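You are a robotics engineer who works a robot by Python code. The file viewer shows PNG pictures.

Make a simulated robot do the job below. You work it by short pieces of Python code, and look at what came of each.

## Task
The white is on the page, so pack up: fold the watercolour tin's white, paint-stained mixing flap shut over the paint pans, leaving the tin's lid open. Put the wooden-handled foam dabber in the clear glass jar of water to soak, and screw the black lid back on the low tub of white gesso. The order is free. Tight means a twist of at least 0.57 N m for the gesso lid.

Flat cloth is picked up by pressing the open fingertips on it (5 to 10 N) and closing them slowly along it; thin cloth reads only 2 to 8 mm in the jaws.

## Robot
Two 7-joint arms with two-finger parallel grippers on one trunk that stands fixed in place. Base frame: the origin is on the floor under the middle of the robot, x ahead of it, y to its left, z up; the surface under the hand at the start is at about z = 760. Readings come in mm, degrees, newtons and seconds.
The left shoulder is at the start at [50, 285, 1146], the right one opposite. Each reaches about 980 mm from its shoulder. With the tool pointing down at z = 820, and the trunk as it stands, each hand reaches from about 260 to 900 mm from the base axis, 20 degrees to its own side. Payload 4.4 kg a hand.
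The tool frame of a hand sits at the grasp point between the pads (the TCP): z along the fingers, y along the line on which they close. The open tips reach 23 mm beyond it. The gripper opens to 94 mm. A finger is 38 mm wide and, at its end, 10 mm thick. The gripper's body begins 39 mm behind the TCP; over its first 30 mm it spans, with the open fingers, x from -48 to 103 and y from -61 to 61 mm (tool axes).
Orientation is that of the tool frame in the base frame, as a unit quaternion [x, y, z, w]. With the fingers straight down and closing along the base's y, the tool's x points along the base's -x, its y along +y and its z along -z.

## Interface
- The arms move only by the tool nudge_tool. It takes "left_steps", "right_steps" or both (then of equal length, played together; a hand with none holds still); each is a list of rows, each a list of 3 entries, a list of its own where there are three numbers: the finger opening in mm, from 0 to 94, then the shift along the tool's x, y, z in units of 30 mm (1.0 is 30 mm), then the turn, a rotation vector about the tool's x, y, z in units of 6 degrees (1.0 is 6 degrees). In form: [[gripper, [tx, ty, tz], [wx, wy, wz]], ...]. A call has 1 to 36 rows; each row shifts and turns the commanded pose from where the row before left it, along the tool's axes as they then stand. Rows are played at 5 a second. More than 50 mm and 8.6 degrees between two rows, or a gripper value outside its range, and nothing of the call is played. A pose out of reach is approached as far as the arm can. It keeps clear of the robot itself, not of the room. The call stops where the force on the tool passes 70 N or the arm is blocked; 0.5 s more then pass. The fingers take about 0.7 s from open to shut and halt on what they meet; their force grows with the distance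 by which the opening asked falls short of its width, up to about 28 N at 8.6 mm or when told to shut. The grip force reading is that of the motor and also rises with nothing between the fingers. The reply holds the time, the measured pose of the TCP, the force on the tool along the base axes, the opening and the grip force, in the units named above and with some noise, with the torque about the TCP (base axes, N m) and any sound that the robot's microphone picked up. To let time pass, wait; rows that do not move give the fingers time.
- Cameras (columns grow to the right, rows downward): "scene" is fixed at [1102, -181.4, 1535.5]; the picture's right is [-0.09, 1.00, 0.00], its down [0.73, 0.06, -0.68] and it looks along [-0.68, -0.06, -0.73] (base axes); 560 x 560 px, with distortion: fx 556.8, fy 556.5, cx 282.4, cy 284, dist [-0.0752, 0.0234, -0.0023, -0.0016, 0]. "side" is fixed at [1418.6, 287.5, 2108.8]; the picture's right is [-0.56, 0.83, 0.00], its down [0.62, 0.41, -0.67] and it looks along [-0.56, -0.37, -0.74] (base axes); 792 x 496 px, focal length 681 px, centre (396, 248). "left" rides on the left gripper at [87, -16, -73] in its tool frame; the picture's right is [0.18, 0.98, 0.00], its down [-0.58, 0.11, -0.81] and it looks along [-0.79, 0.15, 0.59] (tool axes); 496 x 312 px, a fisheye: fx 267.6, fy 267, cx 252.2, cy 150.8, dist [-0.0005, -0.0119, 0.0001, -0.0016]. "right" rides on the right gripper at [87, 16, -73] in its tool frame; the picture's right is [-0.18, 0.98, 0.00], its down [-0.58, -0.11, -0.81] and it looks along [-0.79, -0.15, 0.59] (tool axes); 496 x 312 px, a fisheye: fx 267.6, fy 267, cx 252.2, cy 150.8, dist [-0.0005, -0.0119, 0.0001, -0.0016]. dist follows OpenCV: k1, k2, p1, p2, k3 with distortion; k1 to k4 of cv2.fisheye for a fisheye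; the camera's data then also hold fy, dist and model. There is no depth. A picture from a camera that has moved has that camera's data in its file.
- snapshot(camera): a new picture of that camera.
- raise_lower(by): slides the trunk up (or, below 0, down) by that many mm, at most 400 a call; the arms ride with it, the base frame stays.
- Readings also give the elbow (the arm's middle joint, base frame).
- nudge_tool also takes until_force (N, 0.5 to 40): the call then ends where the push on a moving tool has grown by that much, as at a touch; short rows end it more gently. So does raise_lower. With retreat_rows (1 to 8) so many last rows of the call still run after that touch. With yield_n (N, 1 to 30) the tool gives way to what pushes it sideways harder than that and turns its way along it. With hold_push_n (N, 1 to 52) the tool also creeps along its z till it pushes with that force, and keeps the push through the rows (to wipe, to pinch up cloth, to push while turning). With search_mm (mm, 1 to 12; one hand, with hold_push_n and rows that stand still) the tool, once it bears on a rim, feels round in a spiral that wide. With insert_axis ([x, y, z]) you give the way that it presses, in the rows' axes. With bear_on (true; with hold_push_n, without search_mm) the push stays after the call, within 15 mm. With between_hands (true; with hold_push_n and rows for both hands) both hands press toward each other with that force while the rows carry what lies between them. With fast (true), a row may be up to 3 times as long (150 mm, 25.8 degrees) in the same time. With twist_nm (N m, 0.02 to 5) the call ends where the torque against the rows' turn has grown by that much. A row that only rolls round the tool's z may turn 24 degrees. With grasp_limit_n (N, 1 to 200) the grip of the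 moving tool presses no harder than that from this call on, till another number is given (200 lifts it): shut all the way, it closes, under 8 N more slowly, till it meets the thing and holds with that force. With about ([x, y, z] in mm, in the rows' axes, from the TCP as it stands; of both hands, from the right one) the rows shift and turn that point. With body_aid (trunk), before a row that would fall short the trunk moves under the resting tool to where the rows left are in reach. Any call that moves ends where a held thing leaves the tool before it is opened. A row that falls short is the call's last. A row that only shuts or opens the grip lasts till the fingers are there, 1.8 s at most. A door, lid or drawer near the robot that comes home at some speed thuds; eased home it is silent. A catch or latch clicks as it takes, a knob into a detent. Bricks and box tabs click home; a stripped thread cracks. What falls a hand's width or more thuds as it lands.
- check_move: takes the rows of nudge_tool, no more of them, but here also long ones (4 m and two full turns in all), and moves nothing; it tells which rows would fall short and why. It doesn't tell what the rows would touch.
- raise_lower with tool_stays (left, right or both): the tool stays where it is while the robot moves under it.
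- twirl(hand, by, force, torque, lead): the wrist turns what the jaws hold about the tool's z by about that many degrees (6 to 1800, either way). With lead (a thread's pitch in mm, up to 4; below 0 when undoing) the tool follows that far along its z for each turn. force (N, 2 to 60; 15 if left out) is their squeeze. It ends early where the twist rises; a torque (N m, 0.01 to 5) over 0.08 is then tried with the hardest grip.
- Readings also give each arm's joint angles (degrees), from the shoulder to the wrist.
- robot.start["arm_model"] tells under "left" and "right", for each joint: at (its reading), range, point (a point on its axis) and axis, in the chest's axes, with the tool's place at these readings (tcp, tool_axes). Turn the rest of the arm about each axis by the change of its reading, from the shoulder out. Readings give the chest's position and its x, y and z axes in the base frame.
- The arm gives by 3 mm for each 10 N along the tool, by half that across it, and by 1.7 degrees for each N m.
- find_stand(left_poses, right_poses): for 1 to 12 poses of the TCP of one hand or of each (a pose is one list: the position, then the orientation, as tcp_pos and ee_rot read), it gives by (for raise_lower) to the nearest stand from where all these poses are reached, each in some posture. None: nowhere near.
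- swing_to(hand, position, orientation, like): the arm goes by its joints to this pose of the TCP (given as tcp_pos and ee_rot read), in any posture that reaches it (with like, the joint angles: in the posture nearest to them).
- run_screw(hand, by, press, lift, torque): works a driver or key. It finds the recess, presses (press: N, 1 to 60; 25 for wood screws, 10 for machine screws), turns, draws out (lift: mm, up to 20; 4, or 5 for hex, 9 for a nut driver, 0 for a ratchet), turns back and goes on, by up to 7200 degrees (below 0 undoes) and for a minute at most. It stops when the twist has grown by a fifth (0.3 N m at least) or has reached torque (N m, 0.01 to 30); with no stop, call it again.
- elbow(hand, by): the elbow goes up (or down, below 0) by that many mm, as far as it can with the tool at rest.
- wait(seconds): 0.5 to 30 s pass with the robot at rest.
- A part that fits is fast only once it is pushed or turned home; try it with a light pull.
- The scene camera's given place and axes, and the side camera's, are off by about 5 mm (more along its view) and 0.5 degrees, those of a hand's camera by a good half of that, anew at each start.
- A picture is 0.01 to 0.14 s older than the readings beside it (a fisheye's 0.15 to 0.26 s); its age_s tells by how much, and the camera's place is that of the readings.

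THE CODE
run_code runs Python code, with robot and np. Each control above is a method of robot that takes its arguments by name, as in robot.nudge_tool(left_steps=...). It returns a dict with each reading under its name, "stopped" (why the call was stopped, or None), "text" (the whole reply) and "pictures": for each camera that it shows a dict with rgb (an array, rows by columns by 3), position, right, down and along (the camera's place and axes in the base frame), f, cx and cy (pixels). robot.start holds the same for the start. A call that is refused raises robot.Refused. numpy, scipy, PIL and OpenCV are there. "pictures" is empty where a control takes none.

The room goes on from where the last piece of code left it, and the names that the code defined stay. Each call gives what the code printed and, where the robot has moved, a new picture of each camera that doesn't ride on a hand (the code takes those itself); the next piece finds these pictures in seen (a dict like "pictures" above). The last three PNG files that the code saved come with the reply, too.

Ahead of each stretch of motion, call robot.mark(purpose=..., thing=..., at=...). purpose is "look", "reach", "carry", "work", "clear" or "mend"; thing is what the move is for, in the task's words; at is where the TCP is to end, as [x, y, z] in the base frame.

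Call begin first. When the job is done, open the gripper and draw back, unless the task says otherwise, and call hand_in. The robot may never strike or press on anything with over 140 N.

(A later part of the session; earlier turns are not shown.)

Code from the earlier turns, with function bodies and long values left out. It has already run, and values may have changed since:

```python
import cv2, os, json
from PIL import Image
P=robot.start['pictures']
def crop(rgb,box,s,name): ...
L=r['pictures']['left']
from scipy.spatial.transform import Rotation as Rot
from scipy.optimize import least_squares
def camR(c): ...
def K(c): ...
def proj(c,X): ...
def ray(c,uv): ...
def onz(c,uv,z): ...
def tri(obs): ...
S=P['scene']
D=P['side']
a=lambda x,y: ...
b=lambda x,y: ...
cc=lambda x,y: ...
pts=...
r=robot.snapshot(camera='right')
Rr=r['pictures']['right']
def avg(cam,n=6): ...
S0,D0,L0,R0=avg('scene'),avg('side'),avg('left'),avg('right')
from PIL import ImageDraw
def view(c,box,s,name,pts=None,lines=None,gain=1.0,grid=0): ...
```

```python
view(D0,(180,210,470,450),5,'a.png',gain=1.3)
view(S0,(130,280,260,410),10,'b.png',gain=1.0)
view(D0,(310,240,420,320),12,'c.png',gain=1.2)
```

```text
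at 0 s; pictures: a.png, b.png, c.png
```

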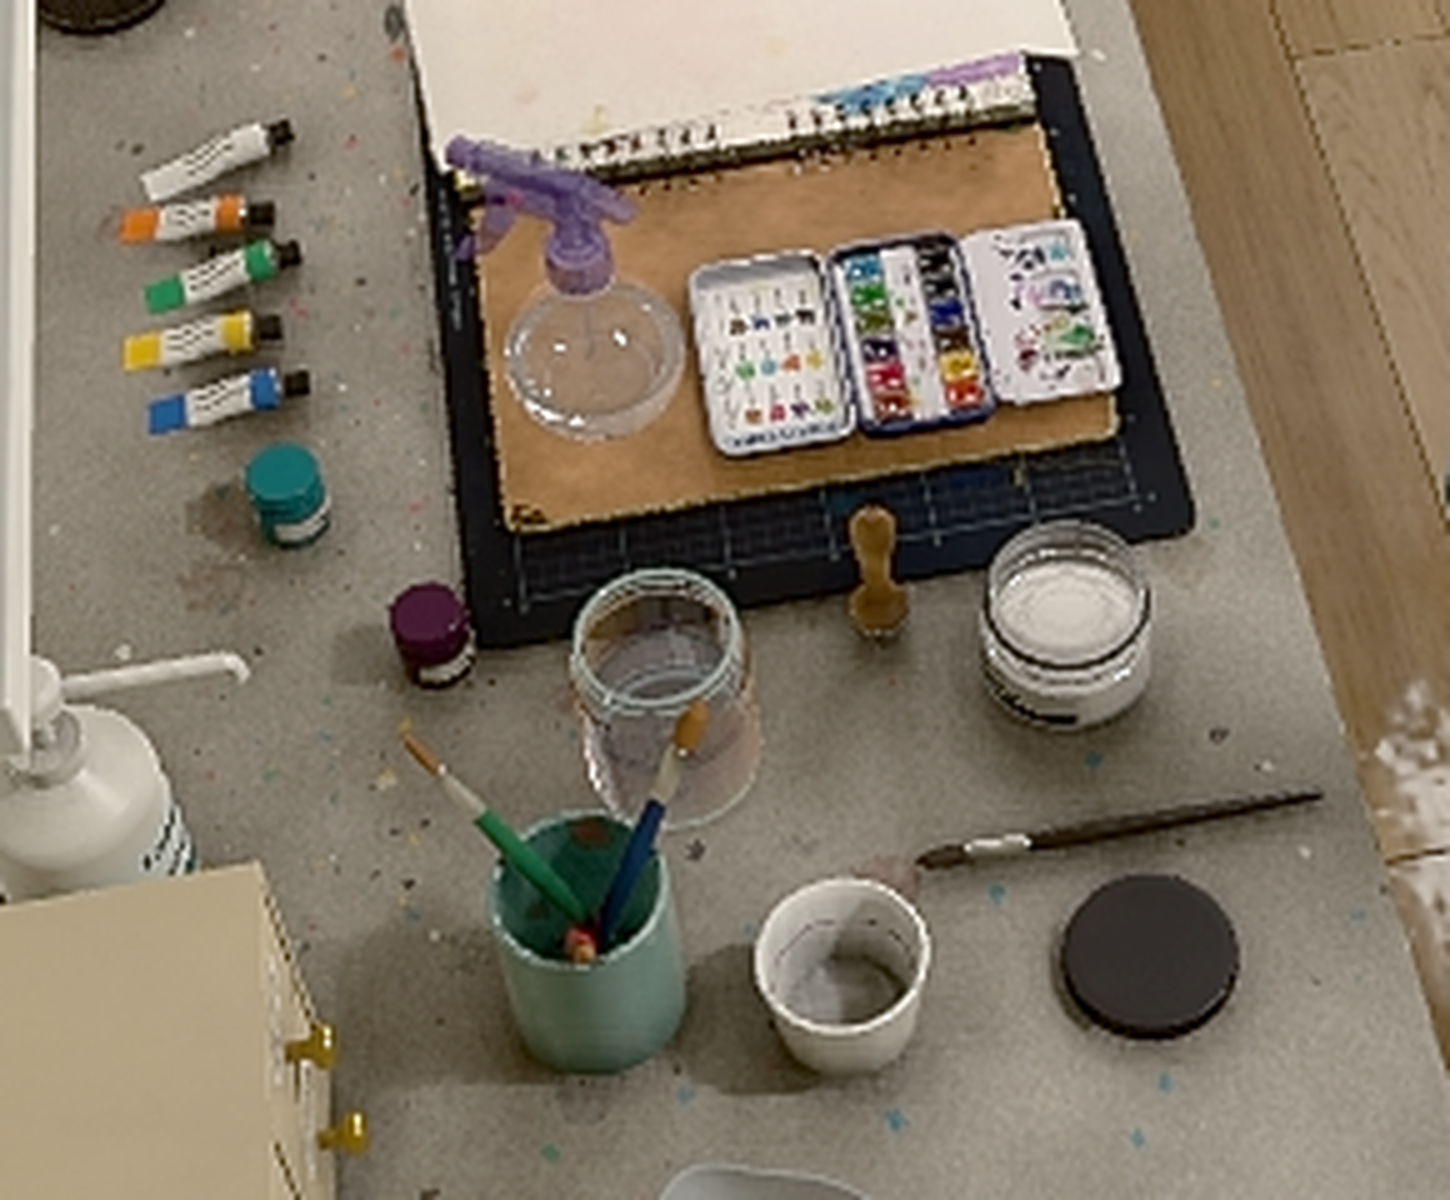

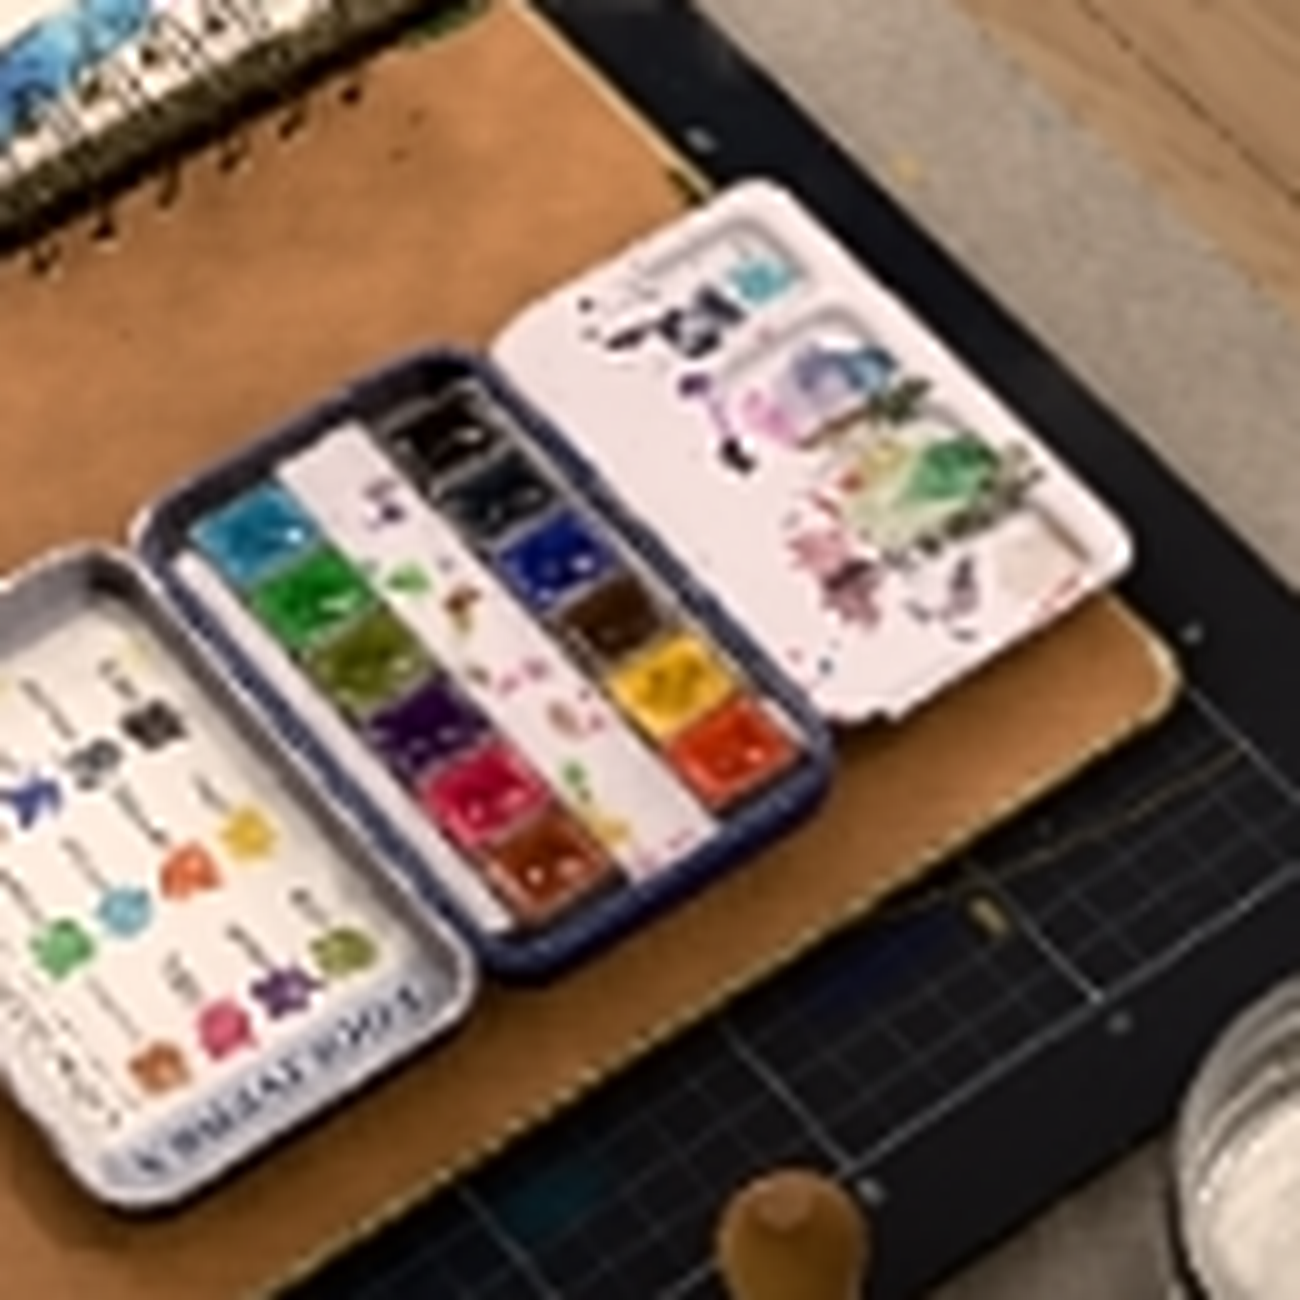

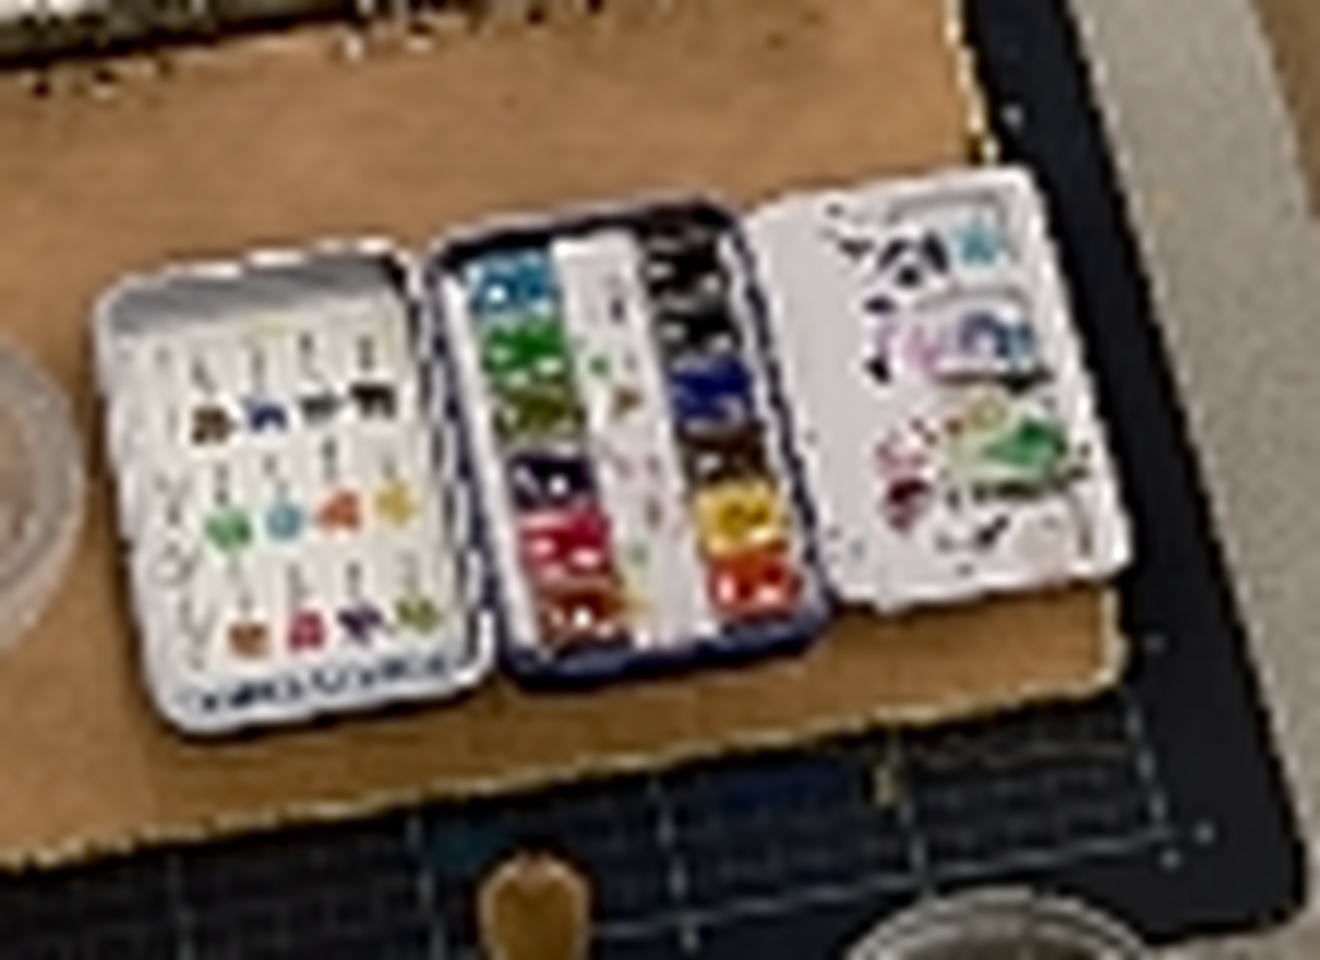

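```python
def V(x0,y0,s): return lambda x,y:(x0+(x+.5)/s-.5,y0+(y+.5)/s-.5)
r6=V(250,0,6); l6=V(0,0,6); s4=V(0,180,4); sa=V(80,270,4); s10=V(130,280,10); d5=V(180,210,5); d12=V(310,240,12); f3=V(0,0,3)
obs={
't_spot1':dict(S=sa(864,683),D=d5(1094,760),L=l6(842,8)),
't_spot2':dict(S=sa(854,891),D=d5(996,893),L=l6(858,226),R=r6(952,578)),
't_spot3':dict(S=sa(1176,1019),D=d5(1165,1083),L=l6(1179,338),R=r6(1134,619)),
't_spot4':dict(S=sa(1190,1101),D=d5(1137,1138),L=l6(1187,404),R=r6(1124,662)),
't_spot5':dict(S=sa(976,589),D=d5(1218,735),R=r6(1093,337)),
't_spot6':dict(S=sa(1046,600),D=d5(1266,765),R=r6(1147,343)),
't_spot7':dict(S=sa(1145,673),D=d5(1305,853),R=r6(1200,401)),
't_spot8':dict(S=sa(1243,716),D=d5(1357,915),R=r6(1254,427),L=l6(1296,45)),
't_spot9':dict(S=sa(828,366),D=d5(1214,524),R=r6(996,103)),
't_pink':dict(S=s4(217,1108),D=d5(416,511),R=r6(121,618),L=l6(84,208)),
't_dark':dict(S=s4(792,1384),D=d5(696,850),L=l6(565,349)),
't_white':dict(S=s4(241,1160),L=l6(121,243)),
'brushtip':dict(S=sa(752,901),D=d5(918,863),L=l6(757,256)),
'brushend':dict(S=sa(1123,601),D=d5(1322,795),R=r6(1205,348)),
'lid':dict(S=sa(1073,877),D=d5(1150,952),L=l6(1074,228),R=r6(1104,563)),
'jarrim':dict(S=sa(348,798),D=d5(657,637),L=l6(345,440)),
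'tubrim':dict(S=sa(769,513),D=d5(1067,593),R=r6(976,441)),
'sw_black':dict(S=s10(152,723),D=d12(374,400),R=r6(327,175)),
'sw_yel':dict(S=s10(248,833),D=d12(396,503),R=r6(398,222)),
'sw_green':dict(S=s10(62,947),D=d12(229,528),R=r6(326,295)),
'sw_olive':dict(S=s10(343,950),D=d12(417,612),R=r6(464,271)),
'sw_brown':dict(S=s10(159,1067),D=d12(247,638),R=r6(393,341)),
'sw_umber':dict(S=s4(509,734),D=d12(212,425),R=r6(258,250)),
'p_yellow':dict(S=s10(669,685),D=d12(740,517),R=r6(606,134)),
'p_cyan':dict(S=s10(255,530),D=d12(513,287),R=r6(359,79)),
'p_sienna':dict(S=s10(550,863),D=d12(580,615),R=r6(562,238)),
'p_blue':dict(S=s10(555,560),D=d12(712,393),R=r6(531,69)),
'f_maroon':dict(S=s10(850,582),D=d12(905,497),R=r6(690,69)),
'f_dot':dict(S=s10(825,665),D=d12(857,548),R=r6(686,122)),
'f_black':dict(S=s10(736,456),D=d12(880,368),R=r6(620,0)),
'f_B':dict(S=s10(1130,562),D=d12(1128,565),R=r6(833,42)),
'm_gold':dict(S=s10(987,917),D=d12(886,783),R=r6(753,188)),
'bookc2':dict(S=s4(355,1088),D=d5(512,530),L=l6(148,193)),
'spraydot':dict(S=s4(208,682),D=d5(512,200),R=r6(127,732)),
'spraynoz':dict(S=s4(104,652),D=d5(455,152),R=r6(32,804)),
'purple':dict(S=s4(313,1250),D=d5(428,613),L=l6(190,380)),
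'dabtop':dict(S=s10(783,1205),D=d12(533,865),L=l6(365,108)),
'capblue':dict(D=d5(296,383),R=f3(686,315)),
'capwhite':dict(D=d5(280,132),R=f3(481,222)),
'capgreen':dict(D=d5(288,254),R=f3(587,270)),
}
cams0=dict(S=S0,D=D0,L=L0,R=R0)
def adj(c,p):
    c=dict(c); Rm=camR(c); Rm=Rot.from_rotvec(np.radians(p[3:])).as_matrix()@Rm
    c['position']=np.array(c['position'])+camR(c).T@p[:3]; c['right'],c['down'],c['along']=Rm; return c
def BA(obs,cams,group,sig,verbose=True,tz=(760,5)):
    names=list(obs); gs=sorted(set(group.values()))
    X0=np.array([tri([(cams[k],u) for k,u in obs[n].items()])[0] for n in names])
    def unpack(x):
        cp={g:x[6*i:6*i+6] for i,g in enumerate(gs)}; return cp,x[6*len(gs)],x[6*len(gs)+1:].reshape(-1,3)
    def res(x):
        cp,z,X=unpack(x); out=[]
        for k,c in cams.items():
            idx=[i for i,n in enumerate(names) if k in obs[n]]
            if not idx: continue
            ca=adj(c,cp[group[k]]); out.append(((proj(ca,X[idx])-np.array([obs[names[i]][k] for i in idx]))/0.35).ravel())
        for g in gs: out.append(cp[g]/np.array(sig[g]))
        out.append([(X[i,2]-z)/0.3 for i,n in enumerate(names) if n.startswith('t_')]); out.append([(z-tz[0])/tz[1]])
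        return np.concatenate(out)
    s=least_squares(res,np.r_[np.zeros(6*len(gs)),760,X0.ravel()],loss='soft_l1',f_scale=2.)
    cp,z,X=unpack(s.x); ca={k:adj(c,cp[group[k]]) for k,c in cams.items()}
    if verbose:
        print('table z',z); 
        for g in gs: print(g,np.array2string(cp[g],precision=2))
        for n,x in zip(names,X): print(n,x,{k:round(float(np.linalg.norm(proj(ca[k],x)[0]-u)),1) for k,u in obs[n].items()})
    return cp,z,dict(zip(names,X)),ca
sig=dict(S=[4,4,7,.4,.4,.4],D=[4,4,7,.4,.4,.4],L=[2,2,3,.25,.25,.25],R=[2,2,3,.25,.25,.25])
cp,tz,X,C=BA(obs,cams0,dict(S='S',D='D',L='L',R='R'),sig)
```

```text
table z 757.9751023240241
D [ 0.19  1.31  1.92 -0.06  0.21 -0.18]
L [-0.72  0.85 -1.8   0.17 -0.16 -0.04]
R [ 0.61 -0.53 -1.55  0.04  0.01  0.18]
S [-0.81  3.24 -1.13 -0.1  -0.36  0.03]
t_spot1 [ 702.3 -191.7  757.9] {'S': 0.1, 'D': 0.1, 'L': 0.0}
t_spot2 [ 784.6 -189.6  758.1] {'S': 0.1, 'D': 0.1, 'L': 0.2, 'R': 0.5}
t_spot3 [821.  -75.7 757.9] {'S': 0.2, 'D': 0.0, 'L': 0.2, 'R': 0.3}
t_spot4 [848.9 -71.5 758. ] {'S': 0.2, 'D': 0.2, 'L': 0.1, 'R': 0.1}
t_spot5 [ 658.5 -150.9  757.9] {'S': 0.1, 'D': 0.2, 'R': 0.2}
t_spot6 [ 660.8 -123.3  758. ] {'S': 0.1, 'D': 0.1, 'R': 0.1}
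t_spot7 [689.9 -84.8 758. ] {'S': 0.2, 'D': 0.3, 'R': 0.2}
t_spot8 [704.7 -48.  758. ] {'S': 0.0, 'D': 0.3, 'R': 0.1, 'L': 0.2}
t_spot9 [ 556.8 -217.4  757.9] {'S': 0.1, 'D': 0.1, 'R': 0.1}
t_pink [ 764.1 -550.3  758. ] {'S': 0.3, 'D': 1.1, 'R': 0.2, 'L': 0.3}
t_dark [ 842.9 -316.5  757.9] {'S': 0.4, 'D': 0.6, 'L': 0.2}
t_white [ 782.9 -534.3  758. ] {'S': 0.1, 'L': 0.2}
brushtip [ 794.2 -225.3  765. ] {'S': 0.2, 'D': 0.3, 'L': 0.3}
brushend [660.8 -93.4 760.5] {'S': 0.2, 'D': 0.3, 'R': 0.1}
lid [ 775.6 -112.6  765. ] {'S': 0.3, 'D': 0.5, 'L': 0.1, 'R': 0.2}
jarrim [ 808.6 -352.6  855.8] {'S': 0.1, 'D': 0.3, 'L': 0.2}
tubrim [ 664.1 -231.7  812.9] {'S': 0.3, 'D': 0.4, 'R': 0.1}
sw_black [ 568.9 -457.3  770.8] {'S': 0.2, 'D': 0.3, 'R': 0.2}
sw_yel [ 589.3 -435.8  770.6] {'S': 0.1, 'D': 0.1, 'R': 0.0}
sw_green [ 614.7 -460.9  771. ] {'S': 0.1, 'D': 0.1, 'R': 0.2}
sw_olive [ 610.6 -414.6  770.7] {'S': 0.1, 'D': 0.0, 'R': 0.1}
sw_brown [ 636.  -439.3  771.3] {'S': 0.2, 'D': 0.2, 'R': 0.1}
sw_umber [ 594.2 -481.5  770.8] {'S': 0.1, 'D': 0.2, 'R': 0.3}
p_yellow [ 557.8 -369.4  778.3] {'S': 0.2, 'D': 0.1, 'R': 0.1}
p_cyan [ 532.4 -446.6  778.8] {'S': 0.2, 'D': 0.1, 'R': 0.1}
p_sienna [ 595.8 -382.5  777.8] {'S': 0.3, 'D': 0.3, 'R': 0.2}
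p_blue [ 533.4 -393.8  778.4] {'S': 0.2, 'D': 0.1, 'R': 0.2}
f_maroon [ 534.8 -342.7  779.8] {'S': 0.1, 'D': 0.1, 'R': 0.0}
f_dot [ 553.  -343.5  780.7] {'S': 0.1, 'D': 0.3, 'R': 0.1}
f_black [ 509.9 -366.5  781. ] {'S': 0.1, 'D': 0.1, 'R': 0.1}
f_B [ 525.4 -295.   779.5] {'S': 0.5, 'D': 0.5, 'R': 0.2}
m_gold [ 588.9 -311.5  762.8] {'S': 0.3, 'D': 0.1, 'R': 0.3}
bookc2 [ 755.  -496.6  768.5] {'S': 0.1, 'D': 0.3, 'L': 0.3}
spraydot [ 672.5 -541.5  904.2] {'S': 0.3, 'D': 0.4, 'R': 0.1}
spraynoz [ 677. -571.  924.] {'S': 0.0, 'D': 0.2, 'R': 0.1}
purple [ 827.6 -481.1  795.9] {'S': 0.1, 'D': 0.2, 'L': 0.4}
dabtop [ 692.5 -320.6  839.9] {'S': 0.2, 'D': 1.1, 'L': 0.5}
capblue [ 744.2 -646.7  767.1] {'D': 0.0, 'R': 0.0}
capwhite [ 619.4 -772.2  766.5] {'D': 0.3, 'R': 0.2}
capgreen [ 682.3 -708.9  767.4] {'D': 0.1, 'R': 0.1}
at 0 s; pictures: none, as the robot has not moved
```

```python
def ortho(c,z,o,ex,w,h,s,name=None,gain=1.0,step=20):
    ex=np.array([ex[0],ex[1],0.]);ex/=np.linalg.norm(ex);ey=np.array([-ex[1],ex[0],0])
    U,Vv=np.meshgrid(np.arange(w[0],w[1],1/s),np.arange(h[1],h[0],-1/s))
    Xs=np.array([o[0],o[1],z])+U.reshape(-1,1)*ex+Vv.reshape(-1,1)*ey
    uv=proj(c,Xs).reshape(*U.shape,2).astype(np.float32)
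    im=cv2.remap(c['rgb'],uv[...,0],uv[...,1],cv2.INTER_CUBIC)
    im=np.clip(255*(im/255.)**(1/gain),0,255).astype(np.uint8)
    I=Image.fromarray(im); d=ImageDraw.Draw(I)
    for u in range(int(np.ceil(w[0]/step))*step,w[1],step):
        d.text(((u-w[0])*s+2,2),str(u),fill='yellow')
        for v in range(int(np.ceil(h[0]/step))*step,h[1],step):
            x,y=(u-w[0])*s,(h[1]-v)*s; d.line([(x-3,y),(x+3,y)],fill='lime'); d.line([(x,y-3),(x,y+3)],fill='lime')
    for v in range(int(np.ceil(h[0]/step))*step,h[1],step): d.text((2,(h[1]-v)*s),str(v),fill='yellow')
    if name: I.save(name)
    return I
hx=X['p_sienna']-X['p_cyan']; print(np.degrees(np.arctan2(hx[1],hx[0])), np.degrees(np.arctan2(*(X['p_yellow']-X['p_blue'])[1::-1])))
o=np.array([525,-375.])
ortho(C['S'],780.5,o,hx,(-110,120),(-150,130),4,'a.png')
ortho(C['D'],780.5,o,hx,(-110,120),(-150,130),4,'b.png')
ortho(C['R'],780.5,o,hx,(-110,120),(-150,130),4,'c.png')
```

```text
45.27320307040357 45.00391295669409
at 0 s; pictures: a.png, b.png, c.png
```

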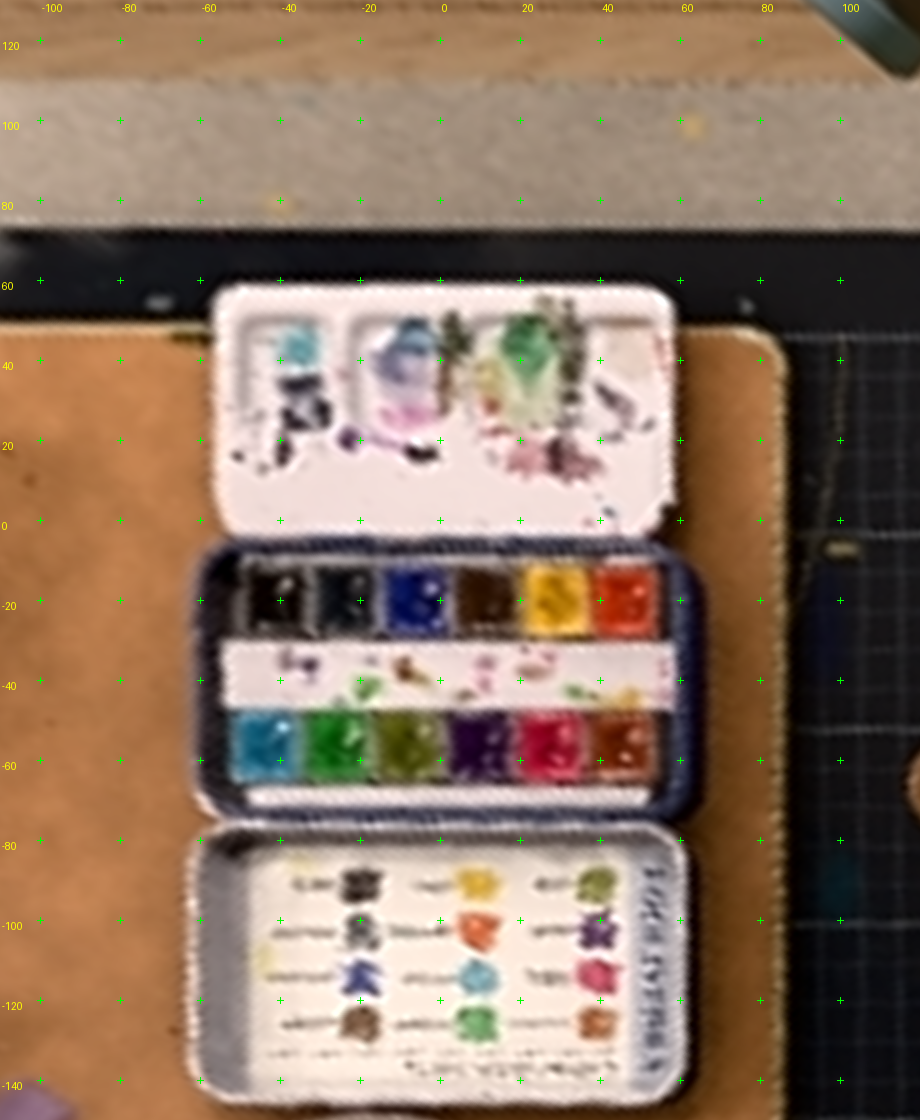

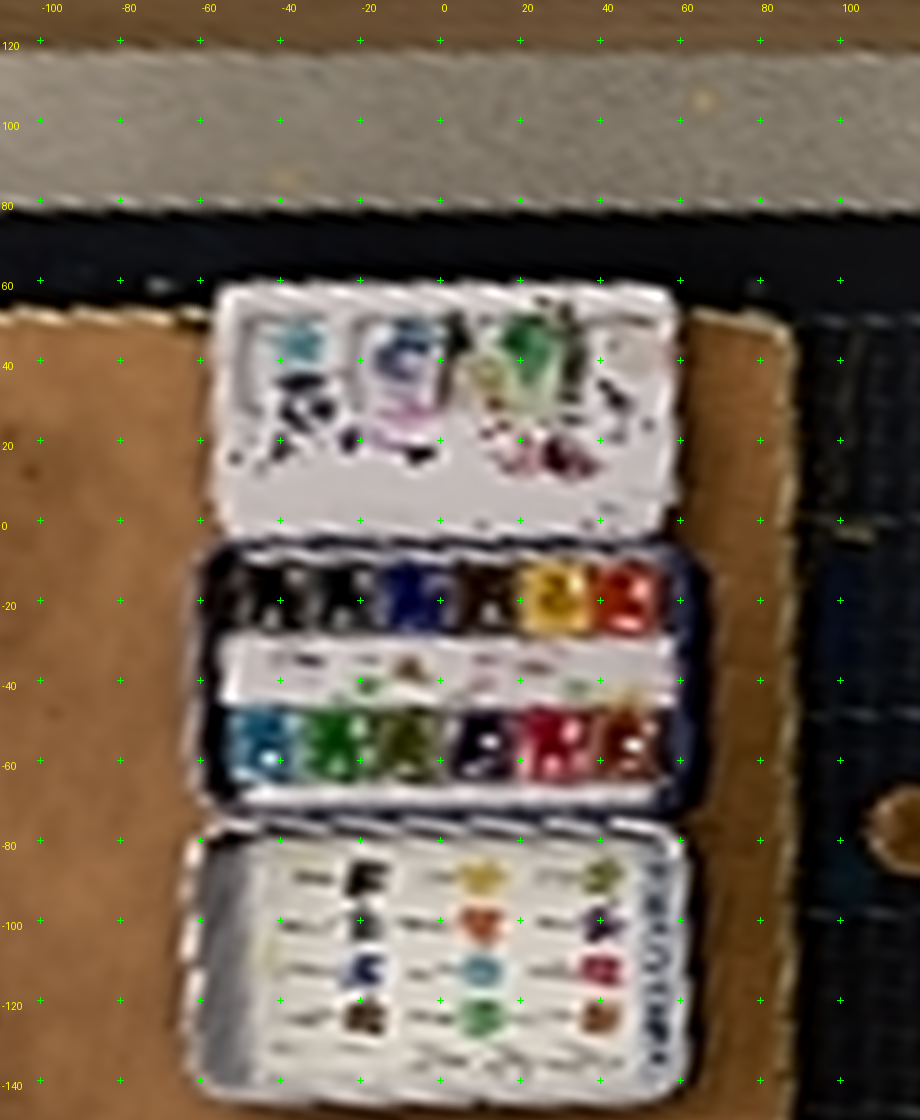

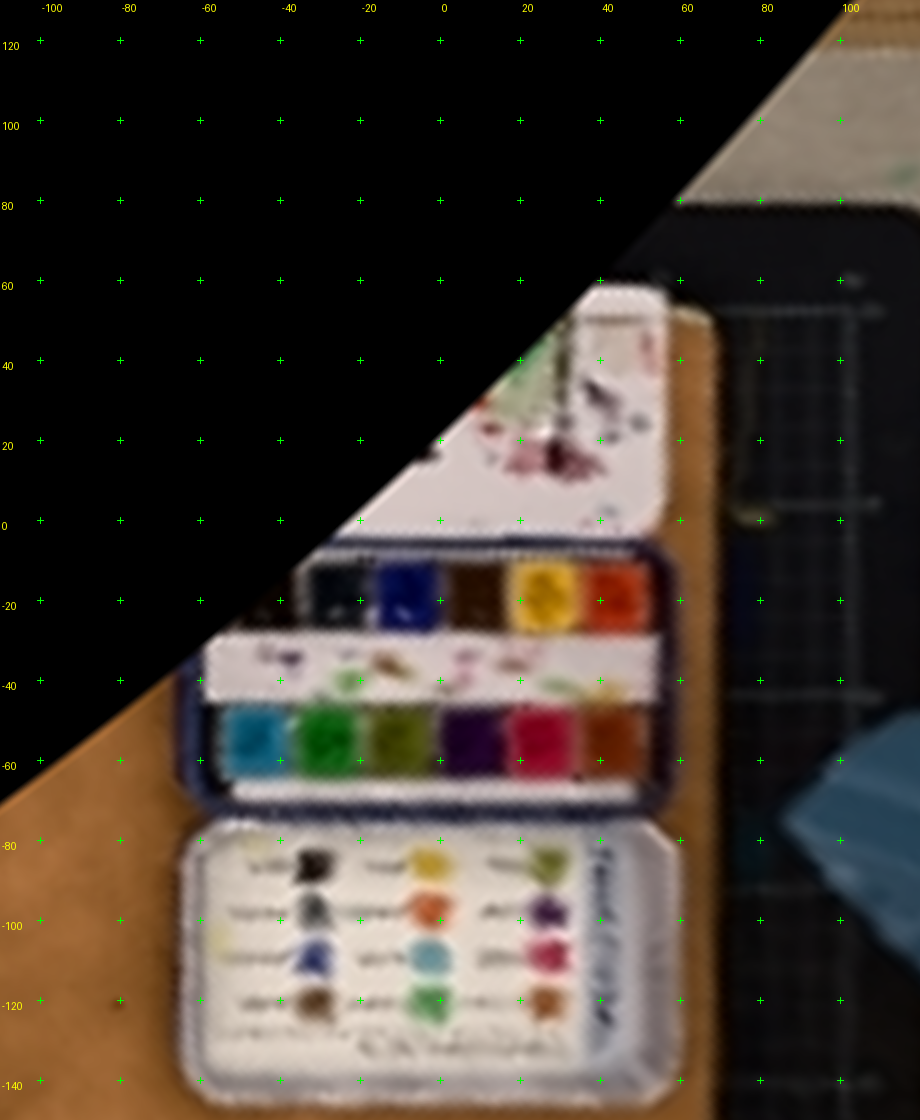

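```python
def pose(r,h):
    return np.array(r[h+'_tcp_pos'],float),Rot.from_quat(r[h+'_ee_rot']).as_matrix()
st=robot.start
def boxlines(p,Rm,lo,hi):
    Ls=[]
    import itertools
    for ax in range(3):
        o=[i for i in range(3) if i!=ax]
        for s1 in (lo,hi):
            for s2 in (lo,hi):
                A=np.zeros((8,3));A[:,ax]=np.linspace(lo[ax],hi[ax],8);A[:,o[0]]=s1[o[0]];A[:,o[1]]=s2[o[1]]
                Ls.append(p+A@Rm.T)
    return Ls
pl,Rl=pose(st,'left');pr,Rr_=pose(st,'right')
view(C['S'],(400,10,560,240),6,'a.png',gain=1.5,lines=boxlines(pl,Rl,[-48,-61,-69],[103,61,-39])+boxlines(pl,Rl,[-19,47,-39],[19,57,23]))
view(C['S'],(0,0,150,130),8,'b.png',gain=1.5,lines=boxlines(pr,Rr_,[-48,-61,-69],[103,61,-39])+boxlines(pr,Rr_,[-19,47,-39],[19,57,23]))
view(C['D'],(305,20,400,140),10,'c.png',gain=1.6,lines=boxlines(pr,Rr_,[-48,-61,-69],[103,61,-39])+boxlines(pr,Rr_,[-19,47,-39],[19,57,23]))
```

```text
at 0 s; pictures: a.png, b.png, c.png
```

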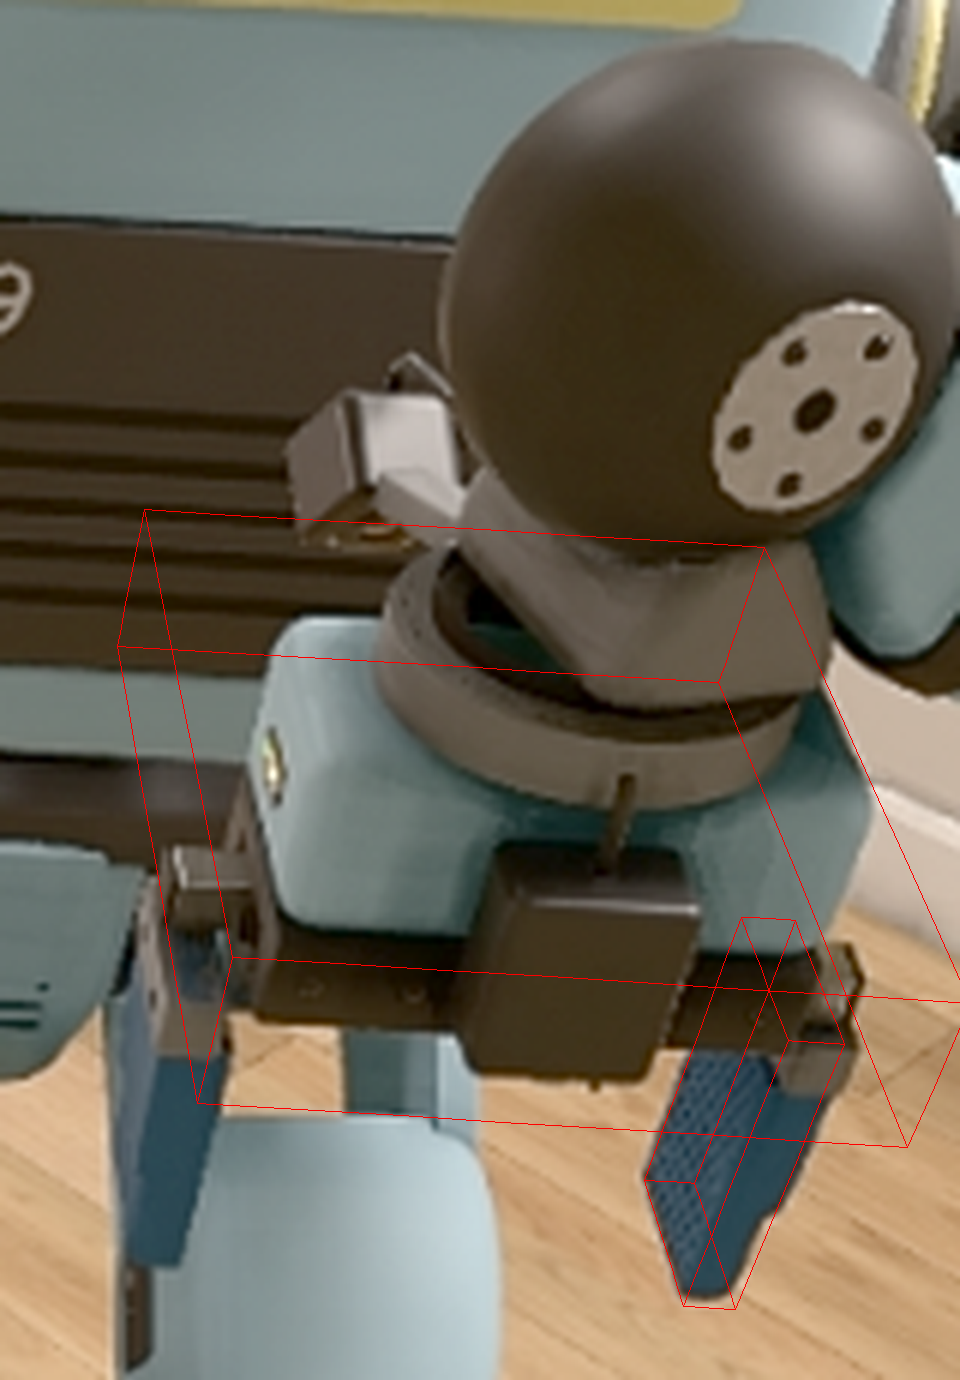

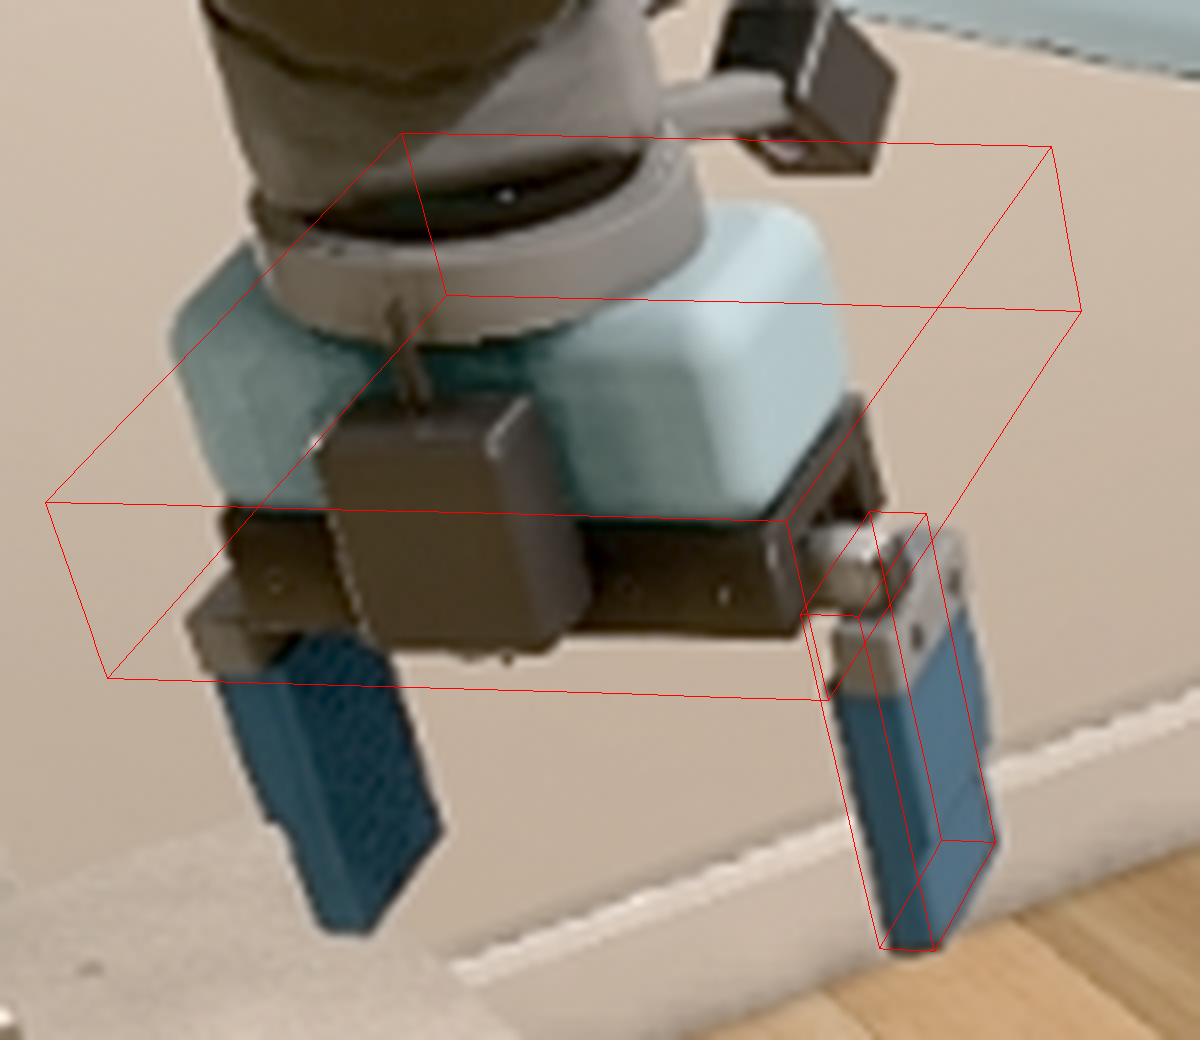

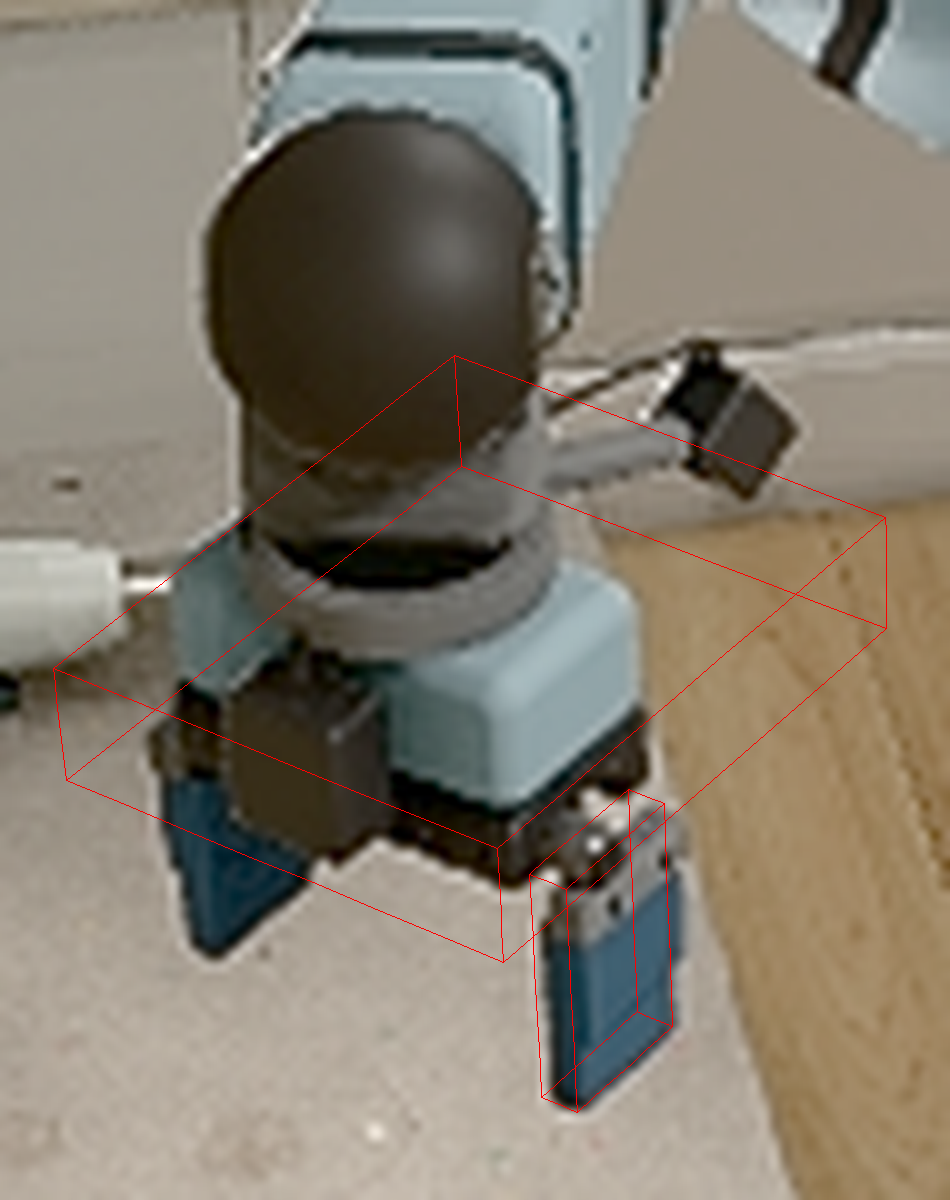

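```python
def circ(x,y,z,r,n=60):
    t=np.linspace(0,2*np.pi,n); return np.c_[x+r*np.cos(t),y+r*np.sin(t),np.full(n,z)]
def multi(cs,ctr,half,s,name,lines=None,gain=1.3,pts=None):
    ims=[]
    for c in cs:
        u=proj(c,ctr)[0]; dist=np.linalg.norm(np.array(ctr)-c['position']); hp=int(half*c['f']/dist)+1
        sc=max(1,int(round(s/(2*hp)))); box=(int(u[0])-hp,int(u[1])-hp,int(u[0])+hp,int(u[1])+hp)
        view(c,box,sc,'tmp.jpg',lines=lines,gain=gain,pts=pts); ims.append(Image.open('tmp.jpg').copy()); print('box',box,'scale',sc,'xoff',sum(i.width for i in ims[:-1]))
    W=sum(i.width for i in ims);H=max(i.height for i in ims);O=Image.new('RGB',(W,H));x=0
    for i in ims: O.paste(i,(x,0));x+=i.width
    O.save(name)
multi([C['S'],C['D'],C['R']],[664,-232,790],60,560,'a.png',lines=[circ(664,-231.7,813,35),circ(664,-231.7,758,36)])
multi([C['S'],C['D'],C['L']],[775.6,-112.6,765],55,560,'b.png',lines=[circ(775.6,-112.6,767,37)],gain=2)
multi([C['S'],C['D'],C['L']],[692,-322,800],55,560,'c.png',gain=1.5)
```

```text
box (232, 366, 310, 444) scale 7 xoff 0
box (366, 308, 418, 360) scale 11 xoff 546
box (382, 40, 434, 92) scale 11 xoff 1118
box (310, 451, 384, 525) scale 8 xoff 0
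box (384, 375, 434, 425) scale 11 xoff 592
box (150, 9, 206, 65) scale 10 xoff 1142
box (173, 377, 245, 449) scale 8 xoff 0
box (330, 298, 378, 346) scale 12 xoff 576
box (43, -20, 97, 34) scale 10 xoff 1152
at 0 s; pictures: a.png, b.png, c.png
```

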